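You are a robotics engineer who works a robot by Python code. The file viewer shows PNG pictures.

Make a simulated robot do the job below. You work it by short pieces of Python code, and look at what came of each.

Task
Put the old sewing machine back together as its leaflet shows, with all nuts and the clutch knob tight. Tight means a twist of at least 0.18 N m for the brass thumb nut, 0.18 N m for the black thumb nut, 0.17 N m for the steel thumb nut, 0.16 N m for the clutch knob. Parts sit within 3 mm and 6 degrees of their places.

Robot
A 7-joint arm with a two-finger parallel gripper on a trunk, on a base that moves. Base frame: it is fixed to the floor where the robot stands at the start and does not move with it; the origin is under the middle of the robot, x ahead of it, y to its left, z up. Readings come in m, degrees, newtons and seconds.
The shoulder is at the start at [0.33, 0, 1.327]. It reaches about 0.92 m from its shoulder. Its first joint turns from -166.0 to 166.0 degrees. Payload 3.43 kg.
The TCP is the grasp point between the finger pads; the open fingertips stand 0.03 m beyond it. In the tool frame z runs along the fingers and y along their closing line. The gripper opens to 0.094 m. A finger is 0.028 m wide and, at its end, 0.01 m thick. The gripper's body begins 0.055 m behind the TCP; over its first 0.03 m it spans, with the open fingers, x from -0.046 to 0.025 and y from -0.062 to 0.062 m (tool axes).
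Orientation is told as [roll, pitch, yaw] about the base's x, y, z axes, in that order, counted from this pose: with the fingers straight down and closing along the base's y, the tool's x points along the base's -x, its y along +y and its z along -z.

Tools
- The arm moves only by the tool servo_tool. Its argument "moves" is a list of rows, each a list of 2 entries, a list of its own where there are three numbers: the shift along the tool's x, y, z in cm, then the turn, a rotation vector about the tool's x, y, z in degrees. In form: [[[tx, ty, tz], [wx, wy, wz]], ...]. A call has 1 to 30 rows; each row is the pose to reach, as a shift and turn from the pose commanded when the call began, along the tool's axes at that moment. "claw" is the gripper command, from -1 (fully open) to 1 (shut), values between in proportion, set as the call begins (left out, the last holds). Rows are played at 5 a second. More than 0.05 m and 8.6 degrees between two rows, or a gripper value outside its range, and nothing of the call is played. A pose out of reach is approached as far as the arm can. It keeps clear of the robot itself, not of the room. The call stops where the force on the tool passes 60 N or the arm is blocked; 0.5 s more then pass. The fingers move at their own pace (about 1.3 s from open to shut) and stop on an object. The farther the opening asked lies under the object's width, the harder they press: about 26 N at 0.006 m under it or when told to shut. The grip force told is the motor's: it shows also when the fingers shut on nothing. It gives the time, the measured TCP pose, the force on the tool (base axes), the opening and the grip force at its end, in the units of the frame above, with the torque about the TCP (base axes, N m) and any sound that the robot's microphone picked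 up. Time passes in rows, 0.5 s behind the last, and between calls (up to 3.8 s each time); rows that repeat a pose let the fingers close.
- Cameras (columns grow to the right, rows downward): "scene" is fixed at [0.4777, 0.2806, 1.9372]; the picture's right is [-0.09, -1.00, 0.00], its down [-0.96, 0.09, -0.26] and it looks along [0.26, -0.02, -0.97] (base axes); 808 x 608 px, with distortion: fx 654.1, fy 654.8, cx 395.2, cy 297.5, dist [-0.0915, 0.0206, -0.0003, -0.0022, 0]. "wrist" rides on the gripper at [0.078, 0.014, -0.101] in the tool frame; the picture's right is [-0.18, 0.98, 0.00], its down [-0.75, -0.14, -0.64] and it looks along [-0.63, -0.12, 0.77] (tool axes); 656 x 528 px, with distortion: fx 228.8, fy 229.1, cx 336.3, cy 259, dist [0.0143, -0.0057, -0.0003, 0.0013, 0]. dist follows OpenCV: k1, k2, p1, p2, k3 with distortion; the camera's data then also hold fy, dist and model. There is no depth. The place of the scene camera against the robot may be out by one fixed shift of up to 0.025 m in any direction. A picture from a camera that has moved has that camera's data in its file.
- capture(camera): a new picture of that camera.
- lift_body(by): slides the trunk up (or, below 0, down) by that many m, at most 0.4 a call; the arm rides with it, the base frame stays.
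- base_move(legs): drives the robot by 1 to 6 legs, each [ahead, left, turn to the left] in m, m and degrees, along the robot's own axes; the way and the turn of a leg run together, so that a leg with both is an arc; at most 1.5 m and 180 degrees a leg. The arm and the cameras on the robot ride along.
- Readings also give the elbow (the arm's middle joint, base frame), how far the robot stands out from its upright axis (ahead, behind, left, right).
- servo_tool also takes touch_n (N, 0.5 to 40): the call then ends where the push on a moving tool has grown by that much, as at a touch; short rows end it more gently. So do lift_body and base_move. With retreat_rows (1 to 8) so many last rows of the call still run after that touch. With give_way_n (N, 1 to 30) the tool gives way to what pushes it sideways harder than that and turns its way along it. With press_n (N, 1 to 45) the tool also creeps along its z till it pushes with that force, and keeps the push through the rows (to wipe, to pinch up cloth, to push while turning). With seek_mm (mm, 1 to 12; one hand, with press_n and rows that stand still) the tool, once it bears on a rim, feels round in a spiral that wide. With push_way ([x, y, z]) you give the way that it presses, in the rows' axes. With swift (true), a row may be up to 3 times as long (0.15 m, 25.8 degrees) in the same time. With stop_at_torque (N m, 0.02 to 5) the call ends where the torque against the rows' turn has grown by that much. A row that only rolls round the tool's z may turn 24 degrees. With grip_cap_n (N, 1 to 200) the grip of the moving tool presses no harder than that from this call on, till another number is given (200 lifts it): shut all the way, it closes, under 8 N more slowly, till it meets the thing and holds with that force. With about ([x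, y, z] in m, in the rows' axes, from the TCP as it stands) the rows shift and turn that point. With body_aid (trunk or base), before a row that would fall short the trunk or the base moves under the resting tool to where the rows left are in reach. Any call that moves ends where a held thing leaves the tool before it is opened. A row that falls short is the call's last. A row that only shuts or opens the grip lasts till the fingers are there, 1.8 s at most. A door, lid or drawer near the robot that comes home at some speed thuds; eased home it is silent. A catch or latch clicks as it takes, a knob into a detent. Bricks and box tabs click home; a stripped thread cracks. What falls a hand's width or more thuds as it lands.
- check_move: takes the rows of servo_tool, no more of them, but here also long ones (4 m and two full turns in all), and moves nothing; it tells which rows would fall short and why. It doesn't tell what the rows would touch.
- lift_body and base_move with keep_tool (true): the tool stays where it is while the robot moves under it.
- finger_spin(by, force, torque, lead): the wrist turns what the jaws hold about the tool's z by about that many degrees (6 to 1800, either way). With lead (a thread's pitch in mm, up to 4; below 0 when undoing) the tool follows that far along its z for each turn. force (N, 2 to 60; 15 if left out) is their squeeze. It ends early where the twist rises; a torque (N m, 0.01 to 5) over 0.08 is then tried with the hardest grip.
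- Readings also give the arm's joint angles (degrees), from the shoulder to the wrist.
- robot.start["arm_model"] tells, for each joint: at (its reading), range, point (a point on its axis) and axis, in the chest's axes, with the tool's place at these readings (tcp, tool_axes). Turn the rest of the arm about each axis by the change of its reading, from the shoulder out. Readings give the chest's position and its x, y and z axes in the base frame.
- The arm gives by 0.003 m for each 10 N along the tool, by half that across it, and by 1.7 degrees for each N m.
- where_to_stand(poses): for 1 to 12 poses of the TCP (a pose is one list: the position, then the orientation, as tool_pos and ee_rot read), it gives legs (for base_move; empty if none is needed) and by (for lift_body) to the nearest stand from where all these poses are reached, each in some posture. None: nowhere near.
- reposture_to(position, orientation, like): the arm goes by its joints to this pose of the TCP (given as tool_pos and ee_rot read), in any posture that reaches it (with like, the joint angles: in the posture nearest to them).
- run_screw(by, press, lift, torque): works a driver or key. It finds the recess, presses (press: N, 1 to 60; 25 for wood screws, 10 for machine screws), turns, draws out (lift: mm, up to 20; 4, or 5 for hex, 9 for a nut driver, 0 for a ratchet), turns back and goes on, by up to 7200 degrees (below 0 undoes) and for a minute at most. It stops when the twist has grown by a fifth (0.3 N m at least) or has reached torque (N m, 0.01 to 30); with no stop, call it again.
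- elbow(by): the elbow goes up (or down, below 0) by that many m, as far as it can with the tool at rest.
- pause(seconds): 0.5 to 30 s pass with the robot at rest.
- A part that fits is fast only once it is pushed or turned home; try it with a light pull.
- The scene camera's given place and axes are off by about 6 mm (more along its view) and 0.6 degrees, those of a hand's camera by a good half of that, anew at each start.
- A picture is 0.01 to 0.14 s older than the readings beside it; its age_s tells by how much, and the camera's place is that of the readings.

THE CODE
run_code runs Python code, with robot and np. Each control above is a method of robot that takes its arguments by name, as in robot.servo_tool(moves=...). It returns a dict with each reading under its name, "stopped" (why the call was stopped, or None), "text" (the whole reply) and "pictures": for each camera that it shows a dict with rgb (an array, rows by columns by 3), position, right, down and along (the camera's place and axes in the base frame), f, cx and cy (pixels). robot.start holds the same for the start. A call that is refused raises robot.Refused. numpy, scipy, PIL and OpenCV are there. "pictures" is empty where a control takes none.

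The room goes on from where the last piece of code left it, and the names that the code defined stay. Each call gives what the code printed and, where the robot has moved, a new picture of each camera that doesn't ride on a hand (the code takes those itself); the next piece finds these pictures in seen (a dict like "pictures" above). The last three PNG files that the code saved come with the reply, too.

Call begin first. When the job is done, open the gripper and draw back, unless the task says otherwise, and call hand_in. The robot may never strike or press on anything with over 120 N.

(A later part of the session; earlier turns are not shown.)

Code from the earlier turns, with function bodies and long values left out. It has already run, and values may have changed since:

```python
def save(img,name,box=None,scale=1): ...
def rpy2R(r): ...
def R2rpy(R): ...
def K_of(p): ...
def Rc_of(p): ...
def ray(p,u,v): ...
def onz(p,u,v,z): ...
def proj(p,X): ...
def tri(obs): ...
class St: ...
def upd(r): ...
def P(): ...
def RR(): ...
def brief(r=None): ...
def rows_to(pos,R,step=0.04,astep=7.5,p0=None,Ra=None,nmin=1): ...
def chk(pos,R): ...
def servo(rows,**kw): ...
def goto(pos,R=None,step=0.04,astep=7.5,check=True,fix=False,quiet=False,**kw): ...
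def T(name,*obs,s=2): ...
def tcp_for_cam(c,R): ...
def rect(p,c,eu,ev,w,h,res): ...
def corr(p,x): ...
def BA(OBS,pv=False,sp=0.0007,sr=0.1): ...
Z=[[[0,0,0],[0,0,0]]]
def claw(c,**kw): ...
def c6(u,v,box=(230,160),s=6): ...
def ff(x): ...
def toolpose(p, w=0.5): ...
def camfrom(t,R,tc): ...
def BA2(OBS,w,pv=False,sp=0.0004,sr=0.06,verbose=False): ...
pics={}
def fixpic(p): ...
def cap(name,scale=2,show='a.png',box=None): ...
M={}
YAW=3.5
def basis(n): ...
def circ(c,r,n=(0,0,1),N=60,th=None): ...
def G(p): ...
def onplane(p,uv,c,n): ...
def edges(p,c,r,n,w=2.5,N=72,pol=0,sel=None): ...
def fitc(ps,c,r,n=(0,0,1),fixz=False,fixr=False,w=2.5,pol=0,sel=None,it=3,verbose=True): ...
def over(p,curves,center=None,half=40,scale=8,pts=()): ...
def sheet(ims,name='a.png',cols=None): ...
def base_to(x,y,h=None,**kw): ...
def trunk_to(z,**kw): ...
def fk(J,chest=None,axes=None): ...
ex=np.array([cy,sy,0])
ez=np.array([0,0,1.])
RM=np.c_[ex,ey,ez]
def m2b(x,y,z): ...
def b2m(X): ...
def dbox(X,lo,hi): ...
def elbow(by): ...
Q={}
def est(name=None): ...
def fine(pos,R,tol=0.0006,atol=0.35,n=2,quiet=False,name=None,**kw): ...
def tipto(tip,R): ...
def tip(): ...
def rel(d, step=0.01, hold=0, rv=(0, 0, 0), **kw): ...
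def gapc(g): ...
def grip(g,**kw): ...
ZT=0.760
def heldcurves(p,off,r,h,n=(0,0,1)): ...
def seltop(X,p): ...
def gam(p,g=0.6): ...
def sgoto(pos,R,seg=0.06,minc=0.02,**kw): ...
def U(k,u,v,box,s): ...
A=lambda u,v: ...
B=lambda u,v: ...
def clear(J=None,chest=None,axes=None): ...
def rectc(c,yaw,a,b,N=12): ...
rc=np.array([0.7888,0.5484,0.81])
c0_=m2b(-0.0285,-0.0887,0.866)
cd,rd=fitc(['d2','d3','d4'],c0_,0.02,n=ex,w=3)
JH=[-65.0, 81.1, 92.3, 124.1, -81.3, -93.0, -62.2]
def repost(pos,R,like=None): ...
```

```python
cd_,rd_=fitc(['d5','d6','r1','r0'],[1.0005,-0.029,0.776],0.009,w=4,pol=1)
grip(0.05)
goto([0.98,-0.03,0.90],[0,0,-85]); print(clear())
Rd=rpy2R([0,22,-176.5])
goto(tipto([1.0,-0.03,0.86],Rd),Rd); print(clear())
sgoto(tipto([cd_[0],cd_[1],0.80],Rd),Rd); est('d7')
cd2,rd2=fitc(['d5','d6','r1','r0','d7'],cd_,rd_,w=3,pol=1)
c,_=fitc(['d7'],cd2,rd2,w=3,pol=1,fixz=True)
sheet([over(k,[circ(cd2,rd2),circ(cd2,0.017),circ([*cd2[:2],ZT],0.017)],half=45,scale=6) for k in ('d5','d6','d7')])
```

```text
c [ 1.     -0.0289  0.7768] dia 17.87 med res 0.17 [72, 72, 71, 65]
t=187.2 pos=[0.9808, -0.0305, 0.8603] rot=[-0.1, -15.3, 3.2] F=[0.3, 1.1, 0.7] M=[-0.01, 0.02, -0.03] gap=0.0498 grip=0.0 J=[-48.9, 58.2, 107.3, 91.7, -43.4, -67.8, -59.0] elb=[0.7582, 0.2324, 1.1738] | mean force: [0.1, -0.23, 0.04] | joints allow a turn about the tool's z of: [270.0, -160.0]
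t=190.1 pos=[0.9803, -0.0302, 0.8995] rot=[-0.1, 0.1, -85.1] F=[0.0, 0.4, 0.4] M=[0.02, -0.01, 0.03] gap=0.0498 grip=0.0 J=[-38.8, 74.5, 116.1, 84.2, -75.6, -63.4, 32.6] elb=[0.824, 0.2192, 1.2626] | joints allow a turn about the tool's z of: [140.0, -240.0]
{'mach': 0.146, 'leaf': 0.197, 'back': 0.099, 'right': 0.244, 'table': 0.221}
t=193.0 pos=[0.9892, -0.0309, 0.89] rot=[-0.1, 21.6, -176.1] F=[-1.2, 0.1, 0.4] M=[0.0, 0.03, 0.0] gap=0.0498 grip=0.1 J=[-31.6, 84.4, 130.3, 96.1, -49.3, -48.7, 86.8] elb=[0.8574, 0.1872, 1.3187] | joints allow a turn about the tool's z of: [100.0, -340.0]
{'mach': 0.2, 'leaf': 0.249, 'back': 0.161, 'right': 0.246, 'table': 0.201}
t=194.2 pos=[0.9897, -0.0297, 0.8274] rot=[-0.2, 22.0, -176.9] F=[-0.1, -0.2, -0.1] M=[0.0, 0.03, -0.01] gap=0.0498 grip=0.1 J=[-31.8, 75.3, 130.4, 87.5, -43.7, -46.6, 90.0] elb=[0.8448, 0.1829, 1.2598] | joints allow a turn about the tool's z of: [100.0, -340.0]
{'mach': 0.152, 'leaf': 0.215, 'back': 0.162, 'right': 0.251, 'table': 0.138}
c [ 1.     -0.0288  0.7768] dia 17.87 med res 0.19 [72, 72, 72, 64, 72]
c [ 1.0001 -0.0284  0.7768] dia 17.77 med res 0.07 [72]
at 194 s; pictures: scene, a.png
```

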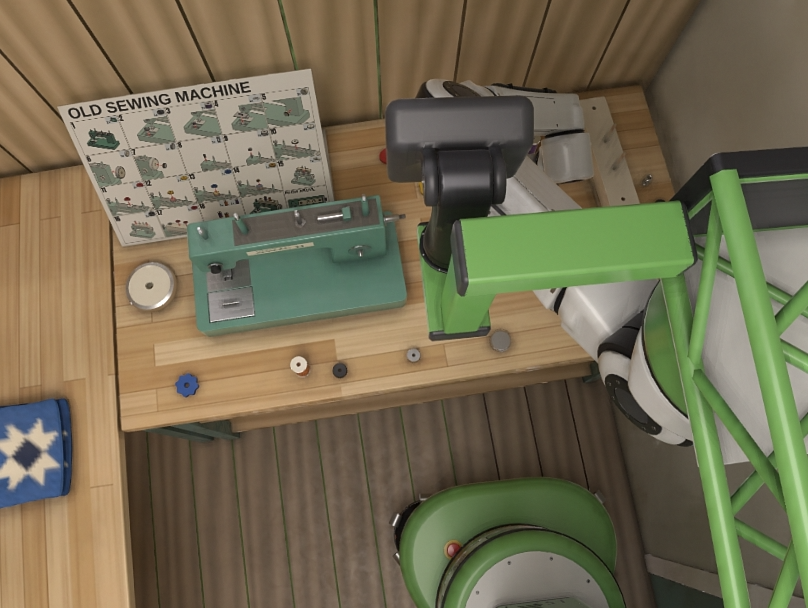

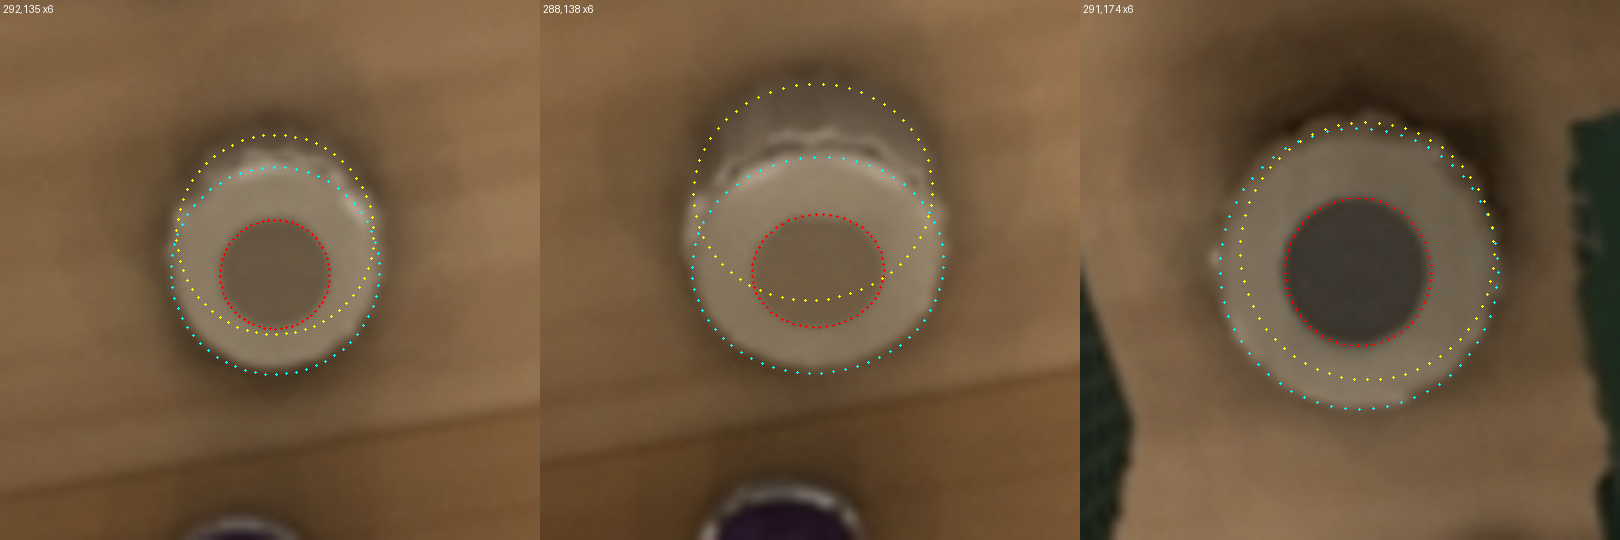

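```python
def ptip(k): p=G(k); return p['tcp']+0.03*p['R'][:,2]
d=np.array([c[0],c[1],ZT+0.0068])-ptip('d7'); rel(d,step=0.005,touch_n=3,hold=1)
r=servo(Z,claw=1); brief(r)
est('d8'); c,_=fitc(['d8'],cd2,rd2,w=3,pol=1,fixz=True); print(ptip('d8'))
p=pics['d8']; held={'c':p['R'].T@(c-p['tcp']),'n':p['R'].T@np.array([0,0,1.])}; print(held)
rel([0,0,0.05],step=0.01)
est('d9'); p=pics['d9']; c9,_=fitc(['d9'],p['tcp']+p['R']@held['c'],rd2,n=p['R']@held['n'],w=3,pol=1,fixz=True); print(p['R'].T@(c9-p['tcp']))
sheet([over(k,[circ(pics[k]['tcp']+pics[k]['R']@held['c'],rd2)],half=55,scale=5) for k in ('d8','d9')])
```

```text
t=196.1 pos=[0.9872, -0.029, 0.7934] rot=[-0.2, 22.0, -176.8] F=[0.0, 0.2, -0.9] M=[-0.02, 0.05, 0.05] gap=0.0498 grip=0.1 J=[-30.6, 71.3, 131.3, 82.2, -41.8, -44.3, 90.3] elb=[0.8378, 0.1707, 1.232] | joints allow a turn about the tool's z of: [100.0, -340.0]
t=197.3 pos=[0.9885, -0.0287, 0.7944] rot=[-0.2, 22.0, -176.9] F=[0.0, 0.4, 1.7] M=[0.0, 0.0, 0.02] gap=0.035 grip=26.1 J=[-30.6, 71.4, 131.2, 82.2, -42.0, -44.3, 90.4] elb=[0.84, 0.1714, 1.2375] | mean force: [0.05, 0.03, 0.56] | joints allow a turn about the tool's z of: [100.0, -340.0]
c [ 1.0007 -0.0275  0.7768] dia 18.25 med res 0.22 [26]
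[ 1.0008 -0.0274  0.7671]
{'c': array([0.0035, 0.0001, 0.0209]), 'n': array([ 0.3751, -0.0024, -0.927 ])}
t=198.8 pos=[0.9872, -0.0301, 0.8449] rot=[-0.2, 22.0, -176.8] F=[0.5, 0.2, -0.6] M=[0.02, 0.0, 0.02] gap=0.035 grip=26.3 J=[-32.7, 77.2, 129.7, 90.7, -44.4, -48.2, 89.6] elb=[0.8459, 0.1881, 1.2734] | joints allow a turn about the tool's z of: [100.0, -340.0]
c [ 0.9991 -0.0281  0.8269] dia 18.4 med res 0.14 [18]
[ 0.0035 -0.0006  0.0209]
at 199 s; pictures: scene, a.png
```

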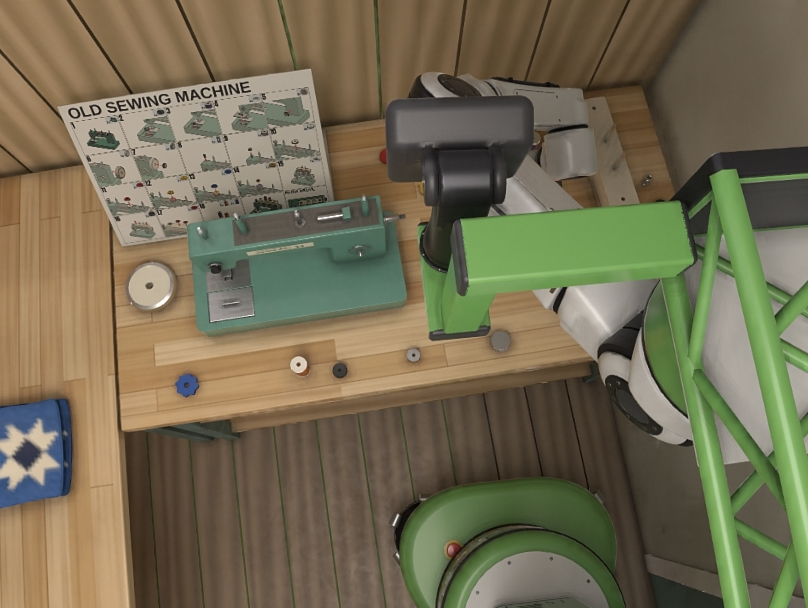

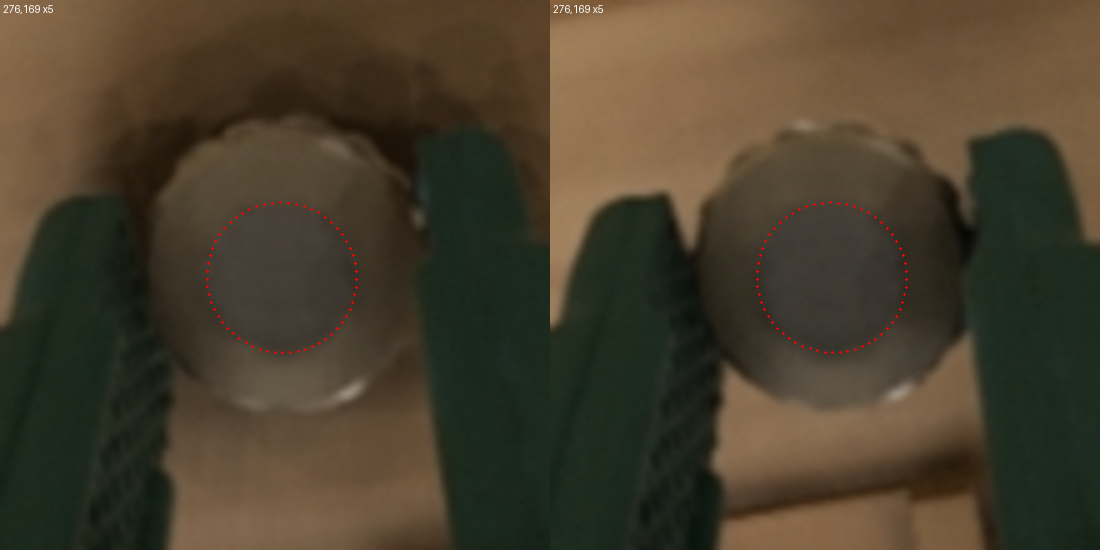

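```python
held['c']=np.array([0.0035,0,0.0209]); held['n']=np.array([0.3746,0,-0.9272])
goto([0.96,-0.03,1.0],[0,0,-150]); goto([0.9,0.0,1.08],[0,0,-70]); goto([0.87,0.03,1.10],[0,0,YAW]); print(clear())
base_to(0.0,0.27)
trunk_to(1.30,keep_tool=True)
Rq=rpy2R([0,-68,YAW]); mouth=held['c']-0.0168*held['n']
tgt=M['dialplate']-Rq@mouth; print(tgt)
sgoto([0.72,0.29,0.98],[0,-45,YAW])
sgoto(tgt-0.05*ex,Rq)
fine(tgt-0.022*ex,Rq,n=1,name='d10',touch_n=4)
p=pics['d10']; hc=p['tcp']+p['R']@held['c']
sheet([over(gam(p,0.8),[circ(M['dialplate'],0.0201,ex),circ(hc,rd2,ex),circ(hc,0.0175,ex)],half=60,scale=8)])
```

```text
t=200.4 pos=[0.9614, -0.029, 1.0003] rot=[-0.1, -0.4, -150.1] F=[-0.8, -0.2, -1.1] M=[0.02, -0.01, -0.01] gap=0.035 grip=26.1 J=[-40.6, 88.7, 116.5, 97.8, -85.0, -64.1, 91.5] elb=[0.8351, 0.2391, 1.3544] | joints allow a turn about the tool's z of: [80.0, -290.0]
t=203.1 pos=[0.8992, -0.0016, 1.0791] rot=[0.1, 0.1, -69.7] F=[0.4, 0.9, -0.3] M=[0.02, 0.04, 0.02] gap=0.035 grip=25.9 J=[-55.1, 81.9, 99.1, 115.9, -78.6, -85.6, 7.9] elb=[0.7708, 0.2975, 1.3167] | joints allow a turn about the tool's z of: [30.0, -190.0]
t=205.7 pos=[0.8688, 0.0318, 1.1001] rot=[-0.1, -0.2, 3.4] F=[0.4, -1.2, 0.3] M=[-0.04, 0.04, -0.01] gap=0.035 grip=26.0 J=[-63.8, 76.4, 93.9, 122.5, -76.4, -93.8, -62.0] elb=[0.72, 0.3265, 1.2923] | joints allow a turn about the tool's z of: [70.0, -110.0]
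{'mach': 0.204, 'leaf': 0.261, 'back': 0.203, 'right': 0.315, 'table': 0.42}
t=208.3 pos=[0.6716, 0.2782, 1.0996] rot=[-0.3, -0.3, 3.3] F=[-0.1, 0.4, -0.1] M=[0.04, -0.05, 0.0] gap=0.035 grip=27.1 J=[-63.8, 76.4, 93.9, 122.5, -76.3, -93.7, -61.9] elb=[0.5231, 0.5735, 1.2922]
[0.0016, 0.2666, -0.1] [0.3312, 0.268, 1.3807] [0.772, 0.45, 0.382, 0.329]
t=210.2 pos=[0.6731, 0.2782, 1.1] rot=[-0.3, -0.2, 3.3] F=[0.4, 0.2, 0.0] M=[-0.05, -0.04, 0.0] gap=0.035 grip=25.8 J=[-62.2, 82.8, 84.4, 123.6, -86.9, -98.3, -64.1] elb=[0.5367, 0.5784, 1.2583]
[0.3309, 0.2677, 1.3003]
[0.8142 0.3056 0.8765]
t=213.0 pos=[0.7203, 0.2886, 0.9807] rot=[0.1, -45.1, 3.2] F=[0.3, -0.3, 0.7] M=[-0.01, 0.02, -0.01] gap=0.035 grip=25.7 J=[-74.9, 70.0, 107.8, 139.2, -21.1, -79.0, -72.7] elb=[0.4558, 0.5904, 1.162] | joints allow a turn about the tool's z of: [30.0, -170.0]
{'mach': 0.2, 'leaf': 0.328, 'back': 0.485, 'right': 0.574, 'table': 0.262}
t=215.0 pos=[0.7632, 0.3009, 0.8738] rot=[0.3, -68.0, 3.3] F=[0.1, 0.2, 0.3] M=[-0.02, 0.03, -0.01] gap=0.035 grip=26.0 J=[-82.2, 56.1, 127.9, 124.6, 26.8, -60.6, -84.1] elb=[0.4004, 0.557, 1.0718] | joints allow a turn about the tool's z of: [300.0, -170.0]
{'mach': 0.113, 'leaf': 0.309, 'back': 0.47, 'right': 0.573, 'table': 0.111}
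fine: err mm [-0.99  0.37  0.45] deg [0.12 0.13 0.04] J [-79.2, 56.1, 123.6, 121.2, 23.7, -58.8, -83.2] F [0.1, 0.4, -0.3] {'mach': 0.097, 'leaf': 0.282, 'back': 0.443, 'right': 0.573, 'table': 0.114}
at 217 s; pictures: scene, a.png
```

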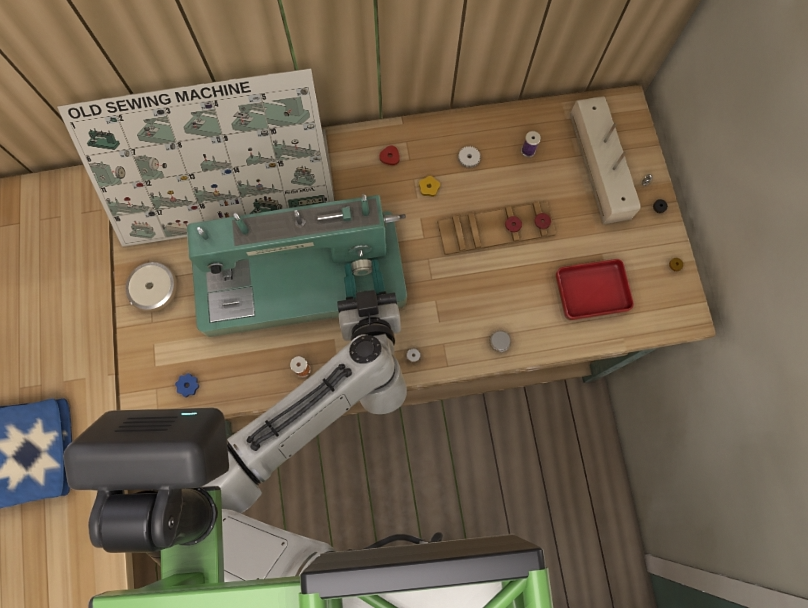

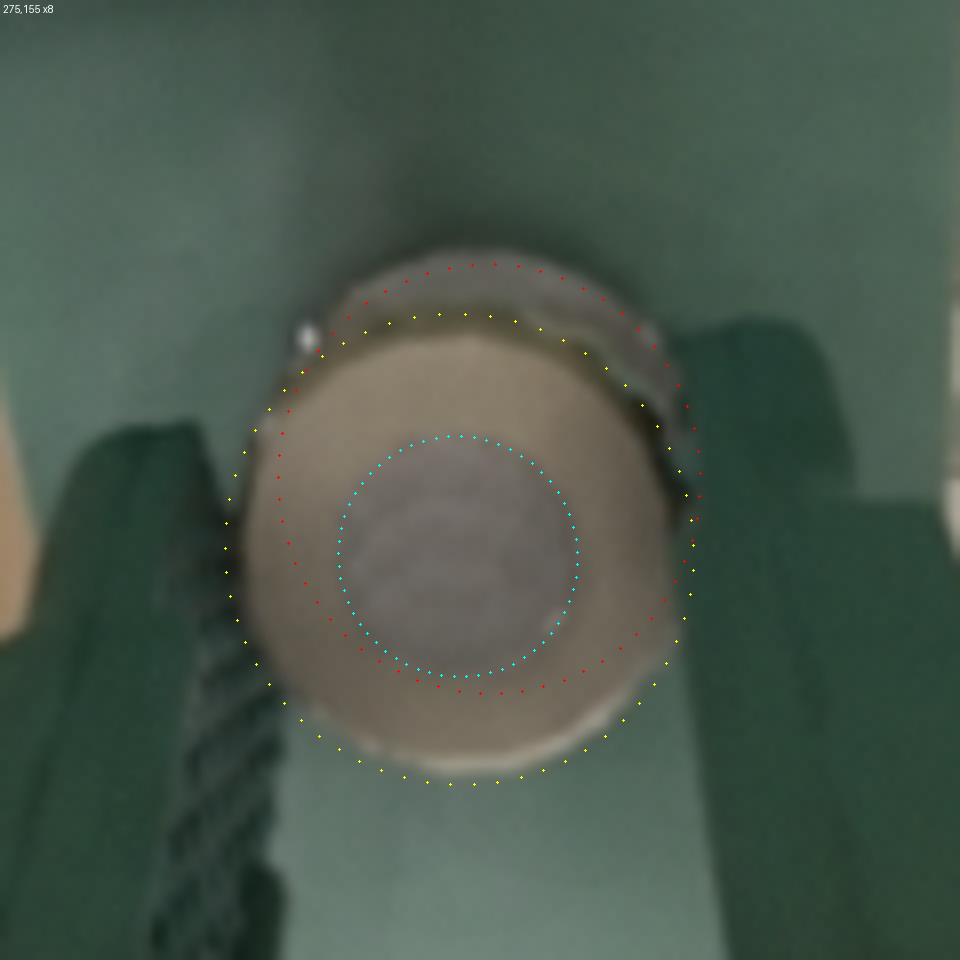

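```python
def sellow(X,p): return (X-X.mean(0))[:,2]<-0.011
c,_=fitc(['d10'],M['dialplate'],0.0202,n=ex,fixz=True,fixr=True,w=3,sel=sellow,pol=-1)
for k in ('d2','d3','d4'): print(b2m(fitc([k],M['dialplate'],0.0202,n=ex,fixz=True,fixr=True,w=3,sel=sellow,pol=-1,verbose=False)[0]),b2m(fitc([k],M['dialplate'],0.0202,n=ex,fixz=True,fixr=True,w=3,verbose=False)[0]))
p=pics['d10']; print(b2m(c), b2m(p['tcp']+p['R']@mouth), p['R']@held['n'])
sheet([over(gam(p,0.8),[circ(c,0.0202,ex)],half=60,scale=8)])
```

```text
c [0.849  0.3071 0.8642] dia 40.4 med res 0.1 [23]
[-0.031  -0.0895  0.8646] [-0.031  -0.0894  0.8648]
[-0.031  -0.0896  0.8643] [-0.031  -0.0895  0.8644]
[-0.031  -0.0884  0.865 ] [-0.031  -0.0884  0.8652]
[-0.031  -0.0896  0.8642] [-0.054  -0.0885  0.8658] [-0.9981 -0.0618  0.0022]
at 217 s; pictures: a.png
```

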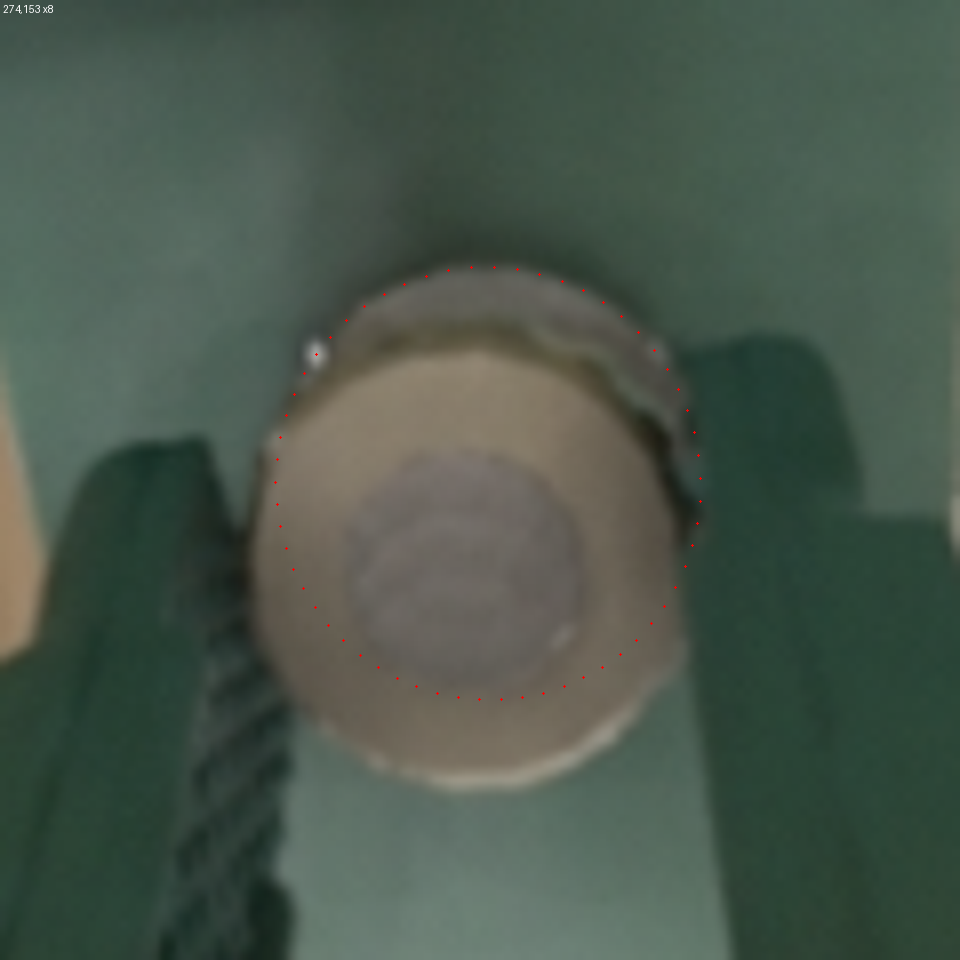

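```python
def dial_err(k):
    est(k); p=pics[k]
    c,_=fitc([k],m2b(-0.031,-0.0894,0.8645),0.0202,n=ex,fixz=True,fixr=True,w=3,sel=sellow,pol=-1,verbose=False)
    e=b2m(c)-b2m(p['tcp']+p['R']@mouth); print(b2m(c),'err',e*1000); return e
rel(RM@[0.007,-0.0011,-0.0016],step=0.004,hold=1,touch_n=3)
e=dial_err('d11')
if np.linalg.norm(e[1:])>0.0004:
    rel(RM@[0.001,e[1],e[2]],hold=1,touch_n=3); e=dial_err('d12')
r=rel(ex*0.018,step=0.001,touch_n=4); e=dial_err('d13')
sheet([over(gam('d13',0.8),[circ(M['dialplate'],0.0202,ex,N=8)],half=60,scale=8)])
```

```text
t=218.1 pos=[0.7973, 0.3038, 0.8768] rot=[0.1, -67.9, 3.3] F=[-0.5, 0.1, 0.5] M=[-0.02, 0.03, -0.01] gap=0.035 grip=26.1 J=[-77.8, 56.2, 122.8, 119.9, 23.4, -58.6, -83.9] elb=[0.4234, 0.5507, 1.0774] | joints allow a turn about the tool's z of: [300.0, -170.0]
[-0.031  -0.0897  0.8651] err [15.557  -0.007  -0.5834]
t=218.6 pos=[0.7998, 0.3043, 0.8763] rot=[0.1, -67.9, 3.3] F=[-0.3, -0.7, 0.0] M=[0.01, 0.03, 0.0] gap=0.035 grip=26.1 J=[-77.6, 56.1, 122.7, 119.7, 23.4, -58.5, -83.9] elb=[0.4234, 0.5507, 1.0774] | joints allow a turn about the tool's z of: [300.0, -180.0]
[-0.031  -0.0892  0.865 ] err [14.0778  0.0184 -0.0548]
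t=222.7 pos=[0.8129, 0.305, 0.8762] rot=[0.2, -67.9, 3.3] F=[-0.5, 1.4, 1.0] M=[0.0, 0.0, -0.03] gap=0.035 grip=26.1 J=[-76.1, 55.9, 120.7, 117.6, 22.2, -57.4, -83.5] elb=[0.4353, 0.5473, 1.0751] STOP:stopped in row 18: the force on the tool changed by as much as was asked; the commanded pose now lies on the row's line, as far along as the tool got | joints allow a turn about the tool's z of: [310.0, -180.0] | heard: snap | stopped in row 18: the force on the tool changed by as much as was asked; the commanded pose now lies on the row's line, as far along as the tool got
[-0.031  -0.0891  0.8643] err [ 0.6668  0.4297 -0.4335]
at 223 s; pictures: scene, a.png
```

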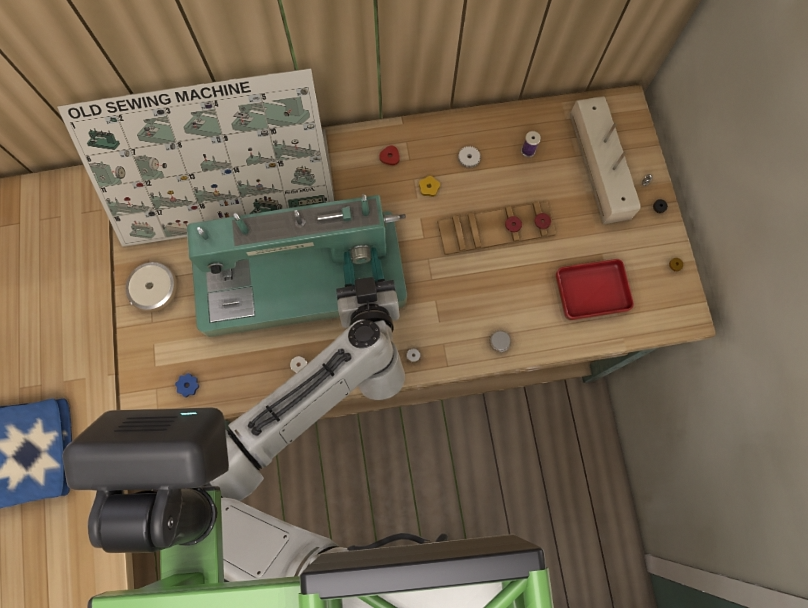

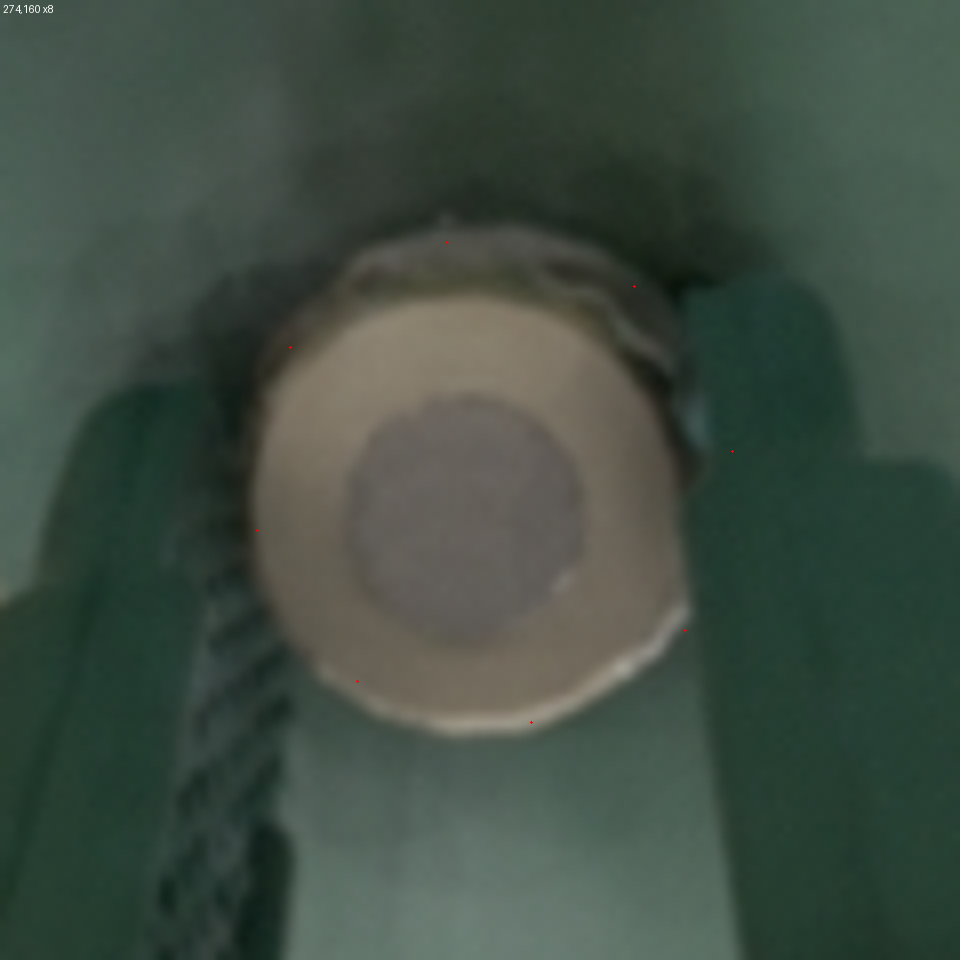

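```python
r=rel(-ex*0.003,step=0.0005,touch_n=3)
print(b2m(tip()))
r=rel(ex*0.001,step=0.0005,touch_n=3)
grip(0.05)
rel(-ex*0.03+ez*0.005,step=0.008); est('d14')
c,_=fitc(['d14'],m2b(-0.0485,-0.0893,0.8647),0.009,n=ex,fixz=True,w=3); print(b2m(c))
sheet([over(gam('d14',0.8),[circ(c,0.009,ex,N=8)],half=60,scale=6)])
```

```text
t=223.9 pos=[0.8129, 0.305, 0.8762] rot=[0.2, -68.0, 3.3] F=[-0.2, 0.3, 1.7] M=[-0.03, -0.04, -0.05] gap=0.035 grip=26.1 J=[-76.1, 55.9, 120.7, 117.6, 22.2, -57.4, -83.5] elb=[0.434, 0.5469, 1.0745] STOP:stopped in row 4: the force on the tool changed by as much as was asked; the commanded pose now lies on the row's line, as far along as the tool got | joints allow a turn about the tool's z of: [310.0, -180.0] | stopped in row 4: the force on the tool changed by as much as was asked; the commanded pose now lies on the row's line, as far along as the tool got
[-0.0394 -0.0896  0.865 ]
t=225.0 pos=[0.8129, 0.305, 0.8762] rot=[0.2, -68.0, 3.3] F=[-0.4, 0.2, 1.0] M=[0.01, -0.04, -0.06] gap=0.035 grip=26.0 J=[-76.1, 55.9, 120.7, 117.6, 22.2, -57.4, -83.4] elb=[0.434, 0.5469, 1.0745] STOP:stopped in row 2: the force on the tool changed by as much as was asked; the commanded pose now lies on the row's line, as far along as the tool got | joints allow a turn about the tool's z of: [310.0, -180.0] | stopped in row 2: the force on the tool changed by as much as was asked; the commanded pose now lies on the row's line, as far along as the tool got
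t=226.2 pos=[0.813, 0.3051, 0.8758] rot=[0.2, -67.9, 3.3] F=[-0.3, -0.1, 0.5] M=[0.02, 0.0, -0.03] gap=0.0498 grip=0.0 J=[-76.1, 55.9, 120.7, 117.6, 22.2, -57.3, -83.5] elb=[0.4345, 0.5472, 1.0764] | mean force: [-0.08, 0.12, 0.75] | joints allow a turn about the tool's z of: [310.0, -180.0]
t=227.6 pos=[0.7842, 0.3036, 0.8799] rot=[0.2, -68.1, 3.2] F=[0.1, -0.2, -0.4] M=[-0.01, 0.04, -0.01] gap=0.0498 grip=0.0 J=[-80.3, 56.1, 124.5, 122.7, 24.2, -59.4, -83.0] elb=[0.411, 0.5536, 1.0745] | joints allow a turn about the tool's z of: [300.0, -170.0]
c [0.8316 0.3062 0.8645] dia 17.82 med res 0.07 [72]
[-0.0485 -0.0895  0.8645]
at 228 s; pictures: scene, a.png
```

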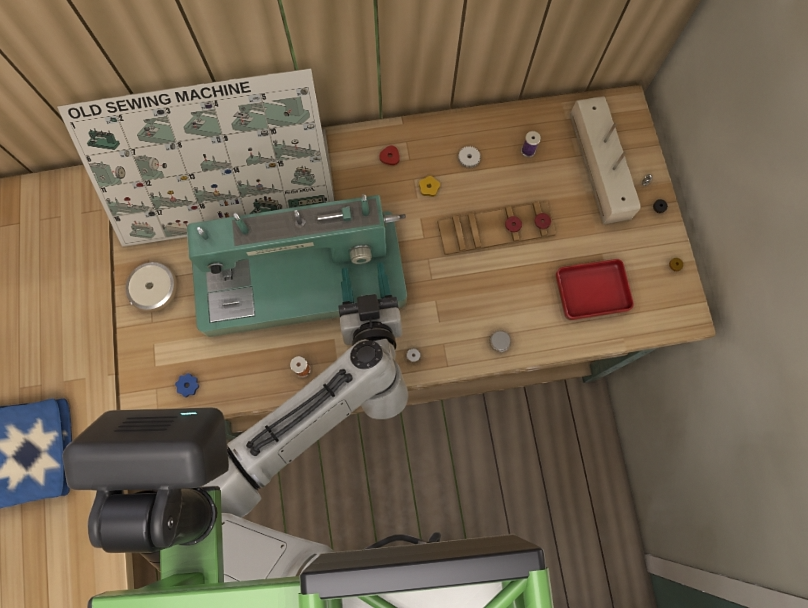

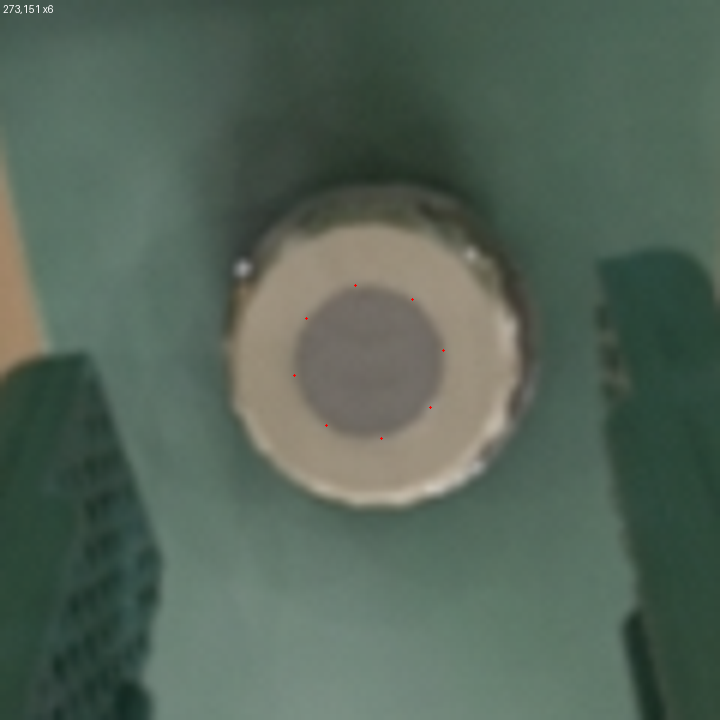

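```python
sgoto([0.72,0.30,0.98],[0,-45,YAW],seg=0.1); claw(-1)
sgoto([0.68,0.32,1.10],[0,0,YAW],seg=0.1)
repost([0.68,0.32,1.10],[0,0,YAW],JH)
base_to(0.12,0.40)
sgoto([0.76,0.68,1.06],[0,0,YAW],seg=0.1)
sgoto([0.845,0.706,0.92],[0,0,YAW]); est('w0')
sgoto([0.80,0.706,0.86],[0,-25,YAW]); est('w1')
cw,rw=fitc(['w0','w1','c0','o3'],[0.8476,0.7064,0.783],0.0055,w=3,pol=1)
sheet([over(k,[circ(cw,0.044),circ([*cw[:2],ZT],0.044),circ(cw,rw,N=12)],half=85,scale=5) for k in ('w0','w1')])
```

```text
t=229.5 pos=[0.7209, 0.301, 0.9797] rot=[-0.1, -44.9, 3.2] F=[0.0, 0.2, -0.2] M=[-0.01, -0.01, 0.02] gap=0.0498 grip=0.1 J=[-76.2, 72.3, 108.7, 138.7, -22.0, -75.9, -73.2] elb=[0.445, 0.5985, 1.1752] | joints allow a turn about the tool's z of: [30.0, -170.0]
{'mach': 0.198, 'leaf': 0.325, 'back': 0.483, 'right': 0.572, 'table': 0.26}
t=232.7 pos=[0.6801, 0.3188, 1.1005] rot=[-0.2, 0.0, 3.6] F=[-0.3, 0.2, -0.2] M=[0.02, 0.01, -0.03] gap=0.0936 grip=0.0 J=[-68.0, 82.0, 83.9, 121.3, -86.3, -99.2, -56.2] elb=[0.5025, 0.5963, 1.2561] | joints allow a turn about the tool's z of: [0.0, -110.0]
{'mach': 0.234, 'leaf': 0.326, 'back': 0.377, 'right': 0.573, 'table': 0.421}
Traceback (most recent call last):
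  File "code57", line 3, in <module>
    repost([0.68,0.32,1.10],[0,0,YAW],JH)
    ~~~~~~^^^^^^^^^^^^^^^^^^^^^^^^^^^^^^^
  File "code50", line 7, in repost
    r=upd(robot.reposture_to(position=list(map(float,pos)),orientation=rot,**kw)); brief(r); print(clear()); return r
          ~~~~~~~~~~~~~~~~~~^^^^^^^^^^^^^^^^^^^^^^^^^^^^^^^^^^^^^^^^^^^^^^^^^^^^
Refused: it found no way there; nothing moved
at 233 s; pictures: scene
```

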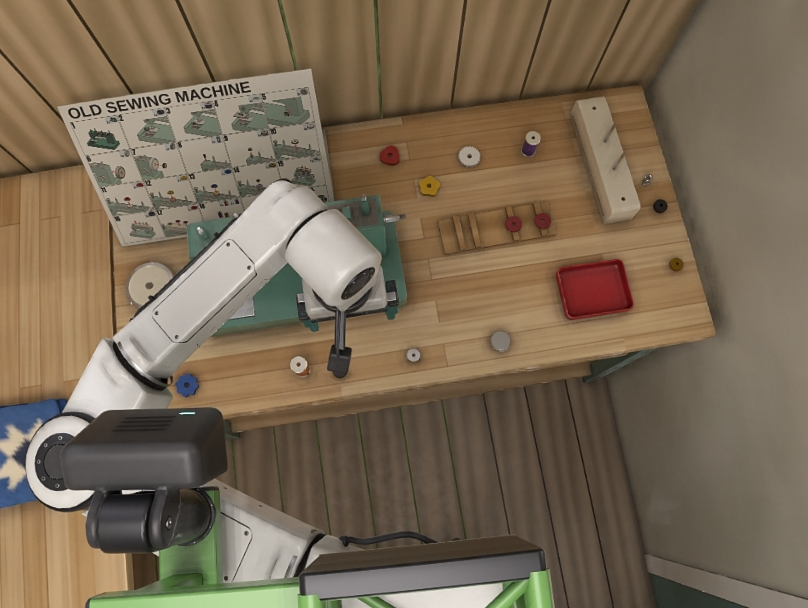

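```python
base_to(0.12,0.37)
sgoto([0.76,0.68,1.06],[0,0,YAW],seg=0.1)
sgoto([0.845,0.706,0.92],[0,0,YAW]); est('w0')
sgoto([0.80,0.706,0.86],[0,-25,YAW]); est('w1')
cw,rw=fitc(['w0','w1','c0','o3'],[0.8476,0.7064,0.783],0.0055,w=3,pol=1)
sheet([over(k,[circ(cw,0.044),circ([*cw[:2],ZT],0.044),circ(cw,rw,N=12)],half=85,scale=5) for k in ('w0','w1')])
```

```text
t=234.4 pos=[0.7982, 0.4231, 1.1003] rot=[0.0, -0.1, 3.7] F=[0.6, 0.8, 0.8] M=[-0.03, -0.03, 0.02] gap=0.0936 grip=0.1 J=[-68.0, 82.0, 83.9, 121.3, -86.2, -99.2, -56.2] elb=[0.6205, 0.6946, 1.2572]
[0.1162, 0.3739, -0.1] [0.4496, 0.3701, 1.3024] [0.78, 0.45, 0.405, 0.32]
t=238.2 pos=[0.7593, 0.6819, 1.0589] rot=[0.3, -0.1, 3.7] F=[0.5, -0.5, -0.2] M=[0.0, -0.04, 0.0] gap=0.0936 grip=0.2 J=[-97.9, 80.4, 87.6, 103.9, -80.9, -94.5, -9.1] elb=[0.4359, 0.7363, 1.2436] | joints allow a turn about the tool's z of: [180.0, -170.0]
{'mach': 0.177, 'leaf': 0.218, 'back': 0.316, 'right': 0.668, 'table': 0.38}
t=241.4 pos=[0.8445, 0.704, 0.9221] rot=[-0.1, -0.1, 3.7] F=[0.3, -0.4, 0.6] M=[0.0, -0.01, 0.03] gap=0.0936 grip=0.1 J=[-84.6, 70.8, 93.9, 79.3, -71.8, -82.8, -0.4] elb=[0.5184, 0.7142, 1.1805] | joints allow a turn about the tool's z of: [170.0, -200.0]
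{'mach': 0.093, 'leaf': 0.079, 'back': 0.239, 'right': 0.668, 'table': 0.242}
t=243.0 pos=[0.7991, 0.706, 0.8591] rot=[0.0, -25.2, 3.3] F=[0.3, 0.3, -0.2] M=[0.0, 0.0, -0.03] gap=0.0936 grip=0.1 J=[-107.9, 58.8, 100.9, 93.3, -61.1, -57.5, 7.2] elb=[0.3866, 0.6815, 1.1032] | joints allow a turn about the tool's z of: [180.0, -210.0]
{'mach': 0.098, 'leaf': 0.179, 'back': 0.342, 'right': 0.668, 'table': 0.168}
c [0.8477 0.7067 0.7825] dia 13.03 med res 0.37 [64, 64, 72, 72]
at 243 s; pictures: scene, a.png
```

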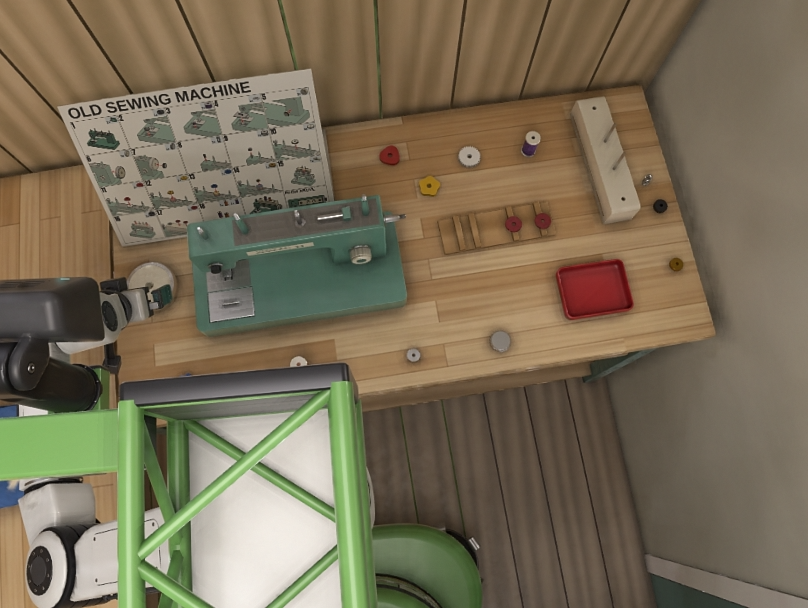

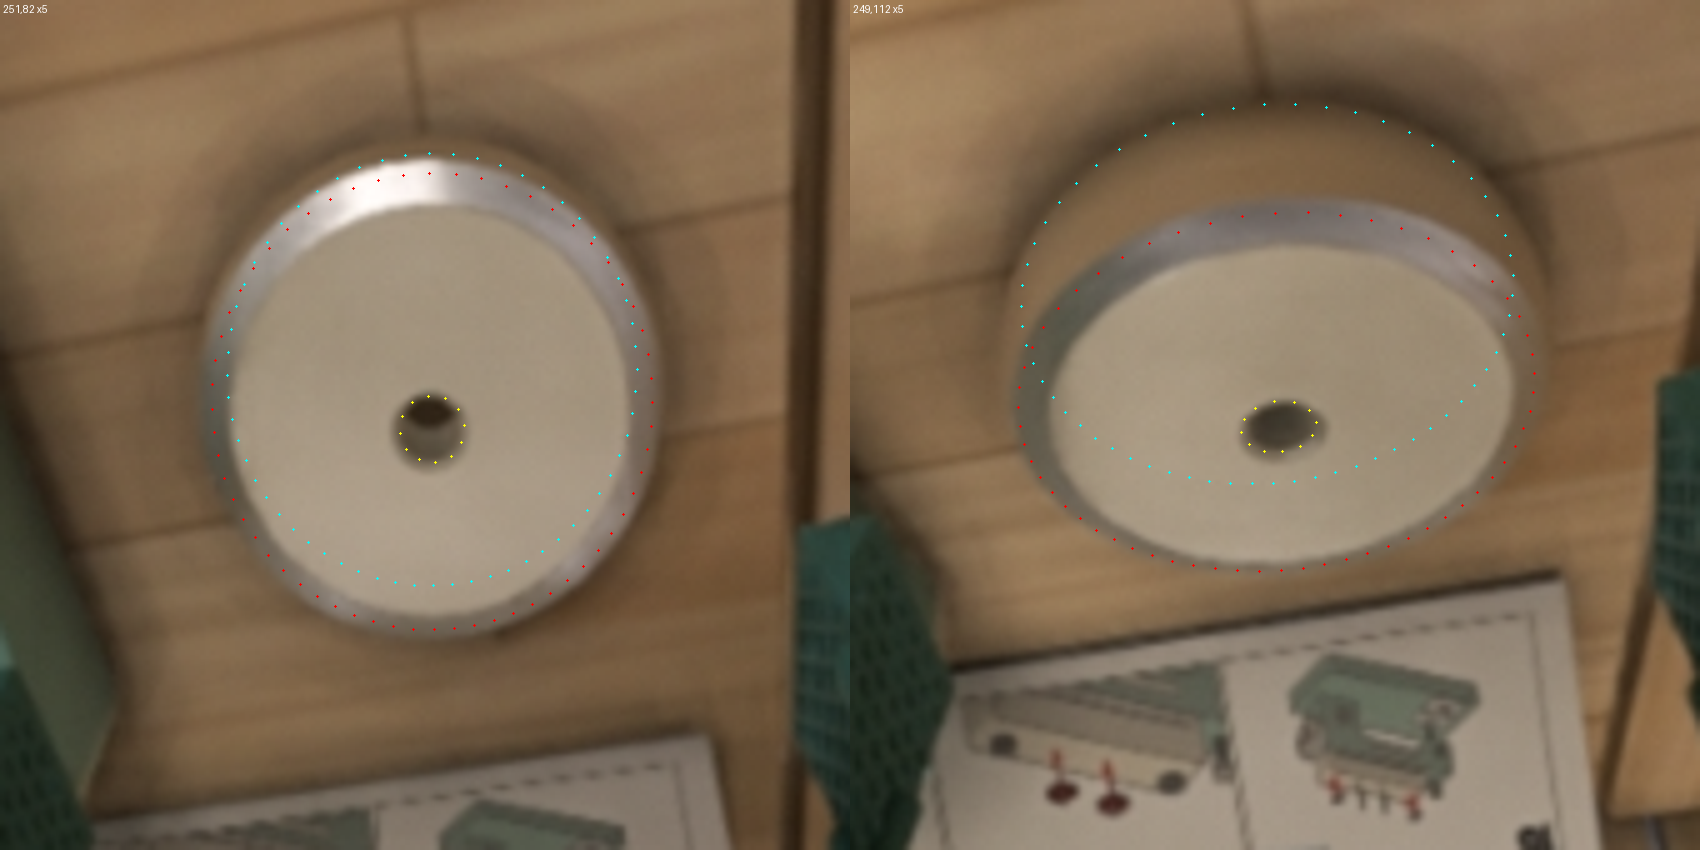

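```python
vs=['w0','w1','c0','o3']
cf,rf=fitc(vs,[0.8477,0.7067,0.783],0.040,w=3)
co,ro=fitc(vs,[0.8477,0.7067,0.779],0.047,w=2.5)
sheet([over(k,[circ(cf,rf),circ(co,ro),circ([*co[:2],ZT+0.003],ro)],half=65,scale=6) for k in vs],cols=2)
```

```text
c [0.8481 0.7067 0.7833] dia 79.04 med res 0.33 [70, 72, 69, 45]
c [0.8481 0.7067 0.7815] dia 92.21 med res 0.18 [69, 54, 72, 46]
at 243 s; pictures: a.png
```

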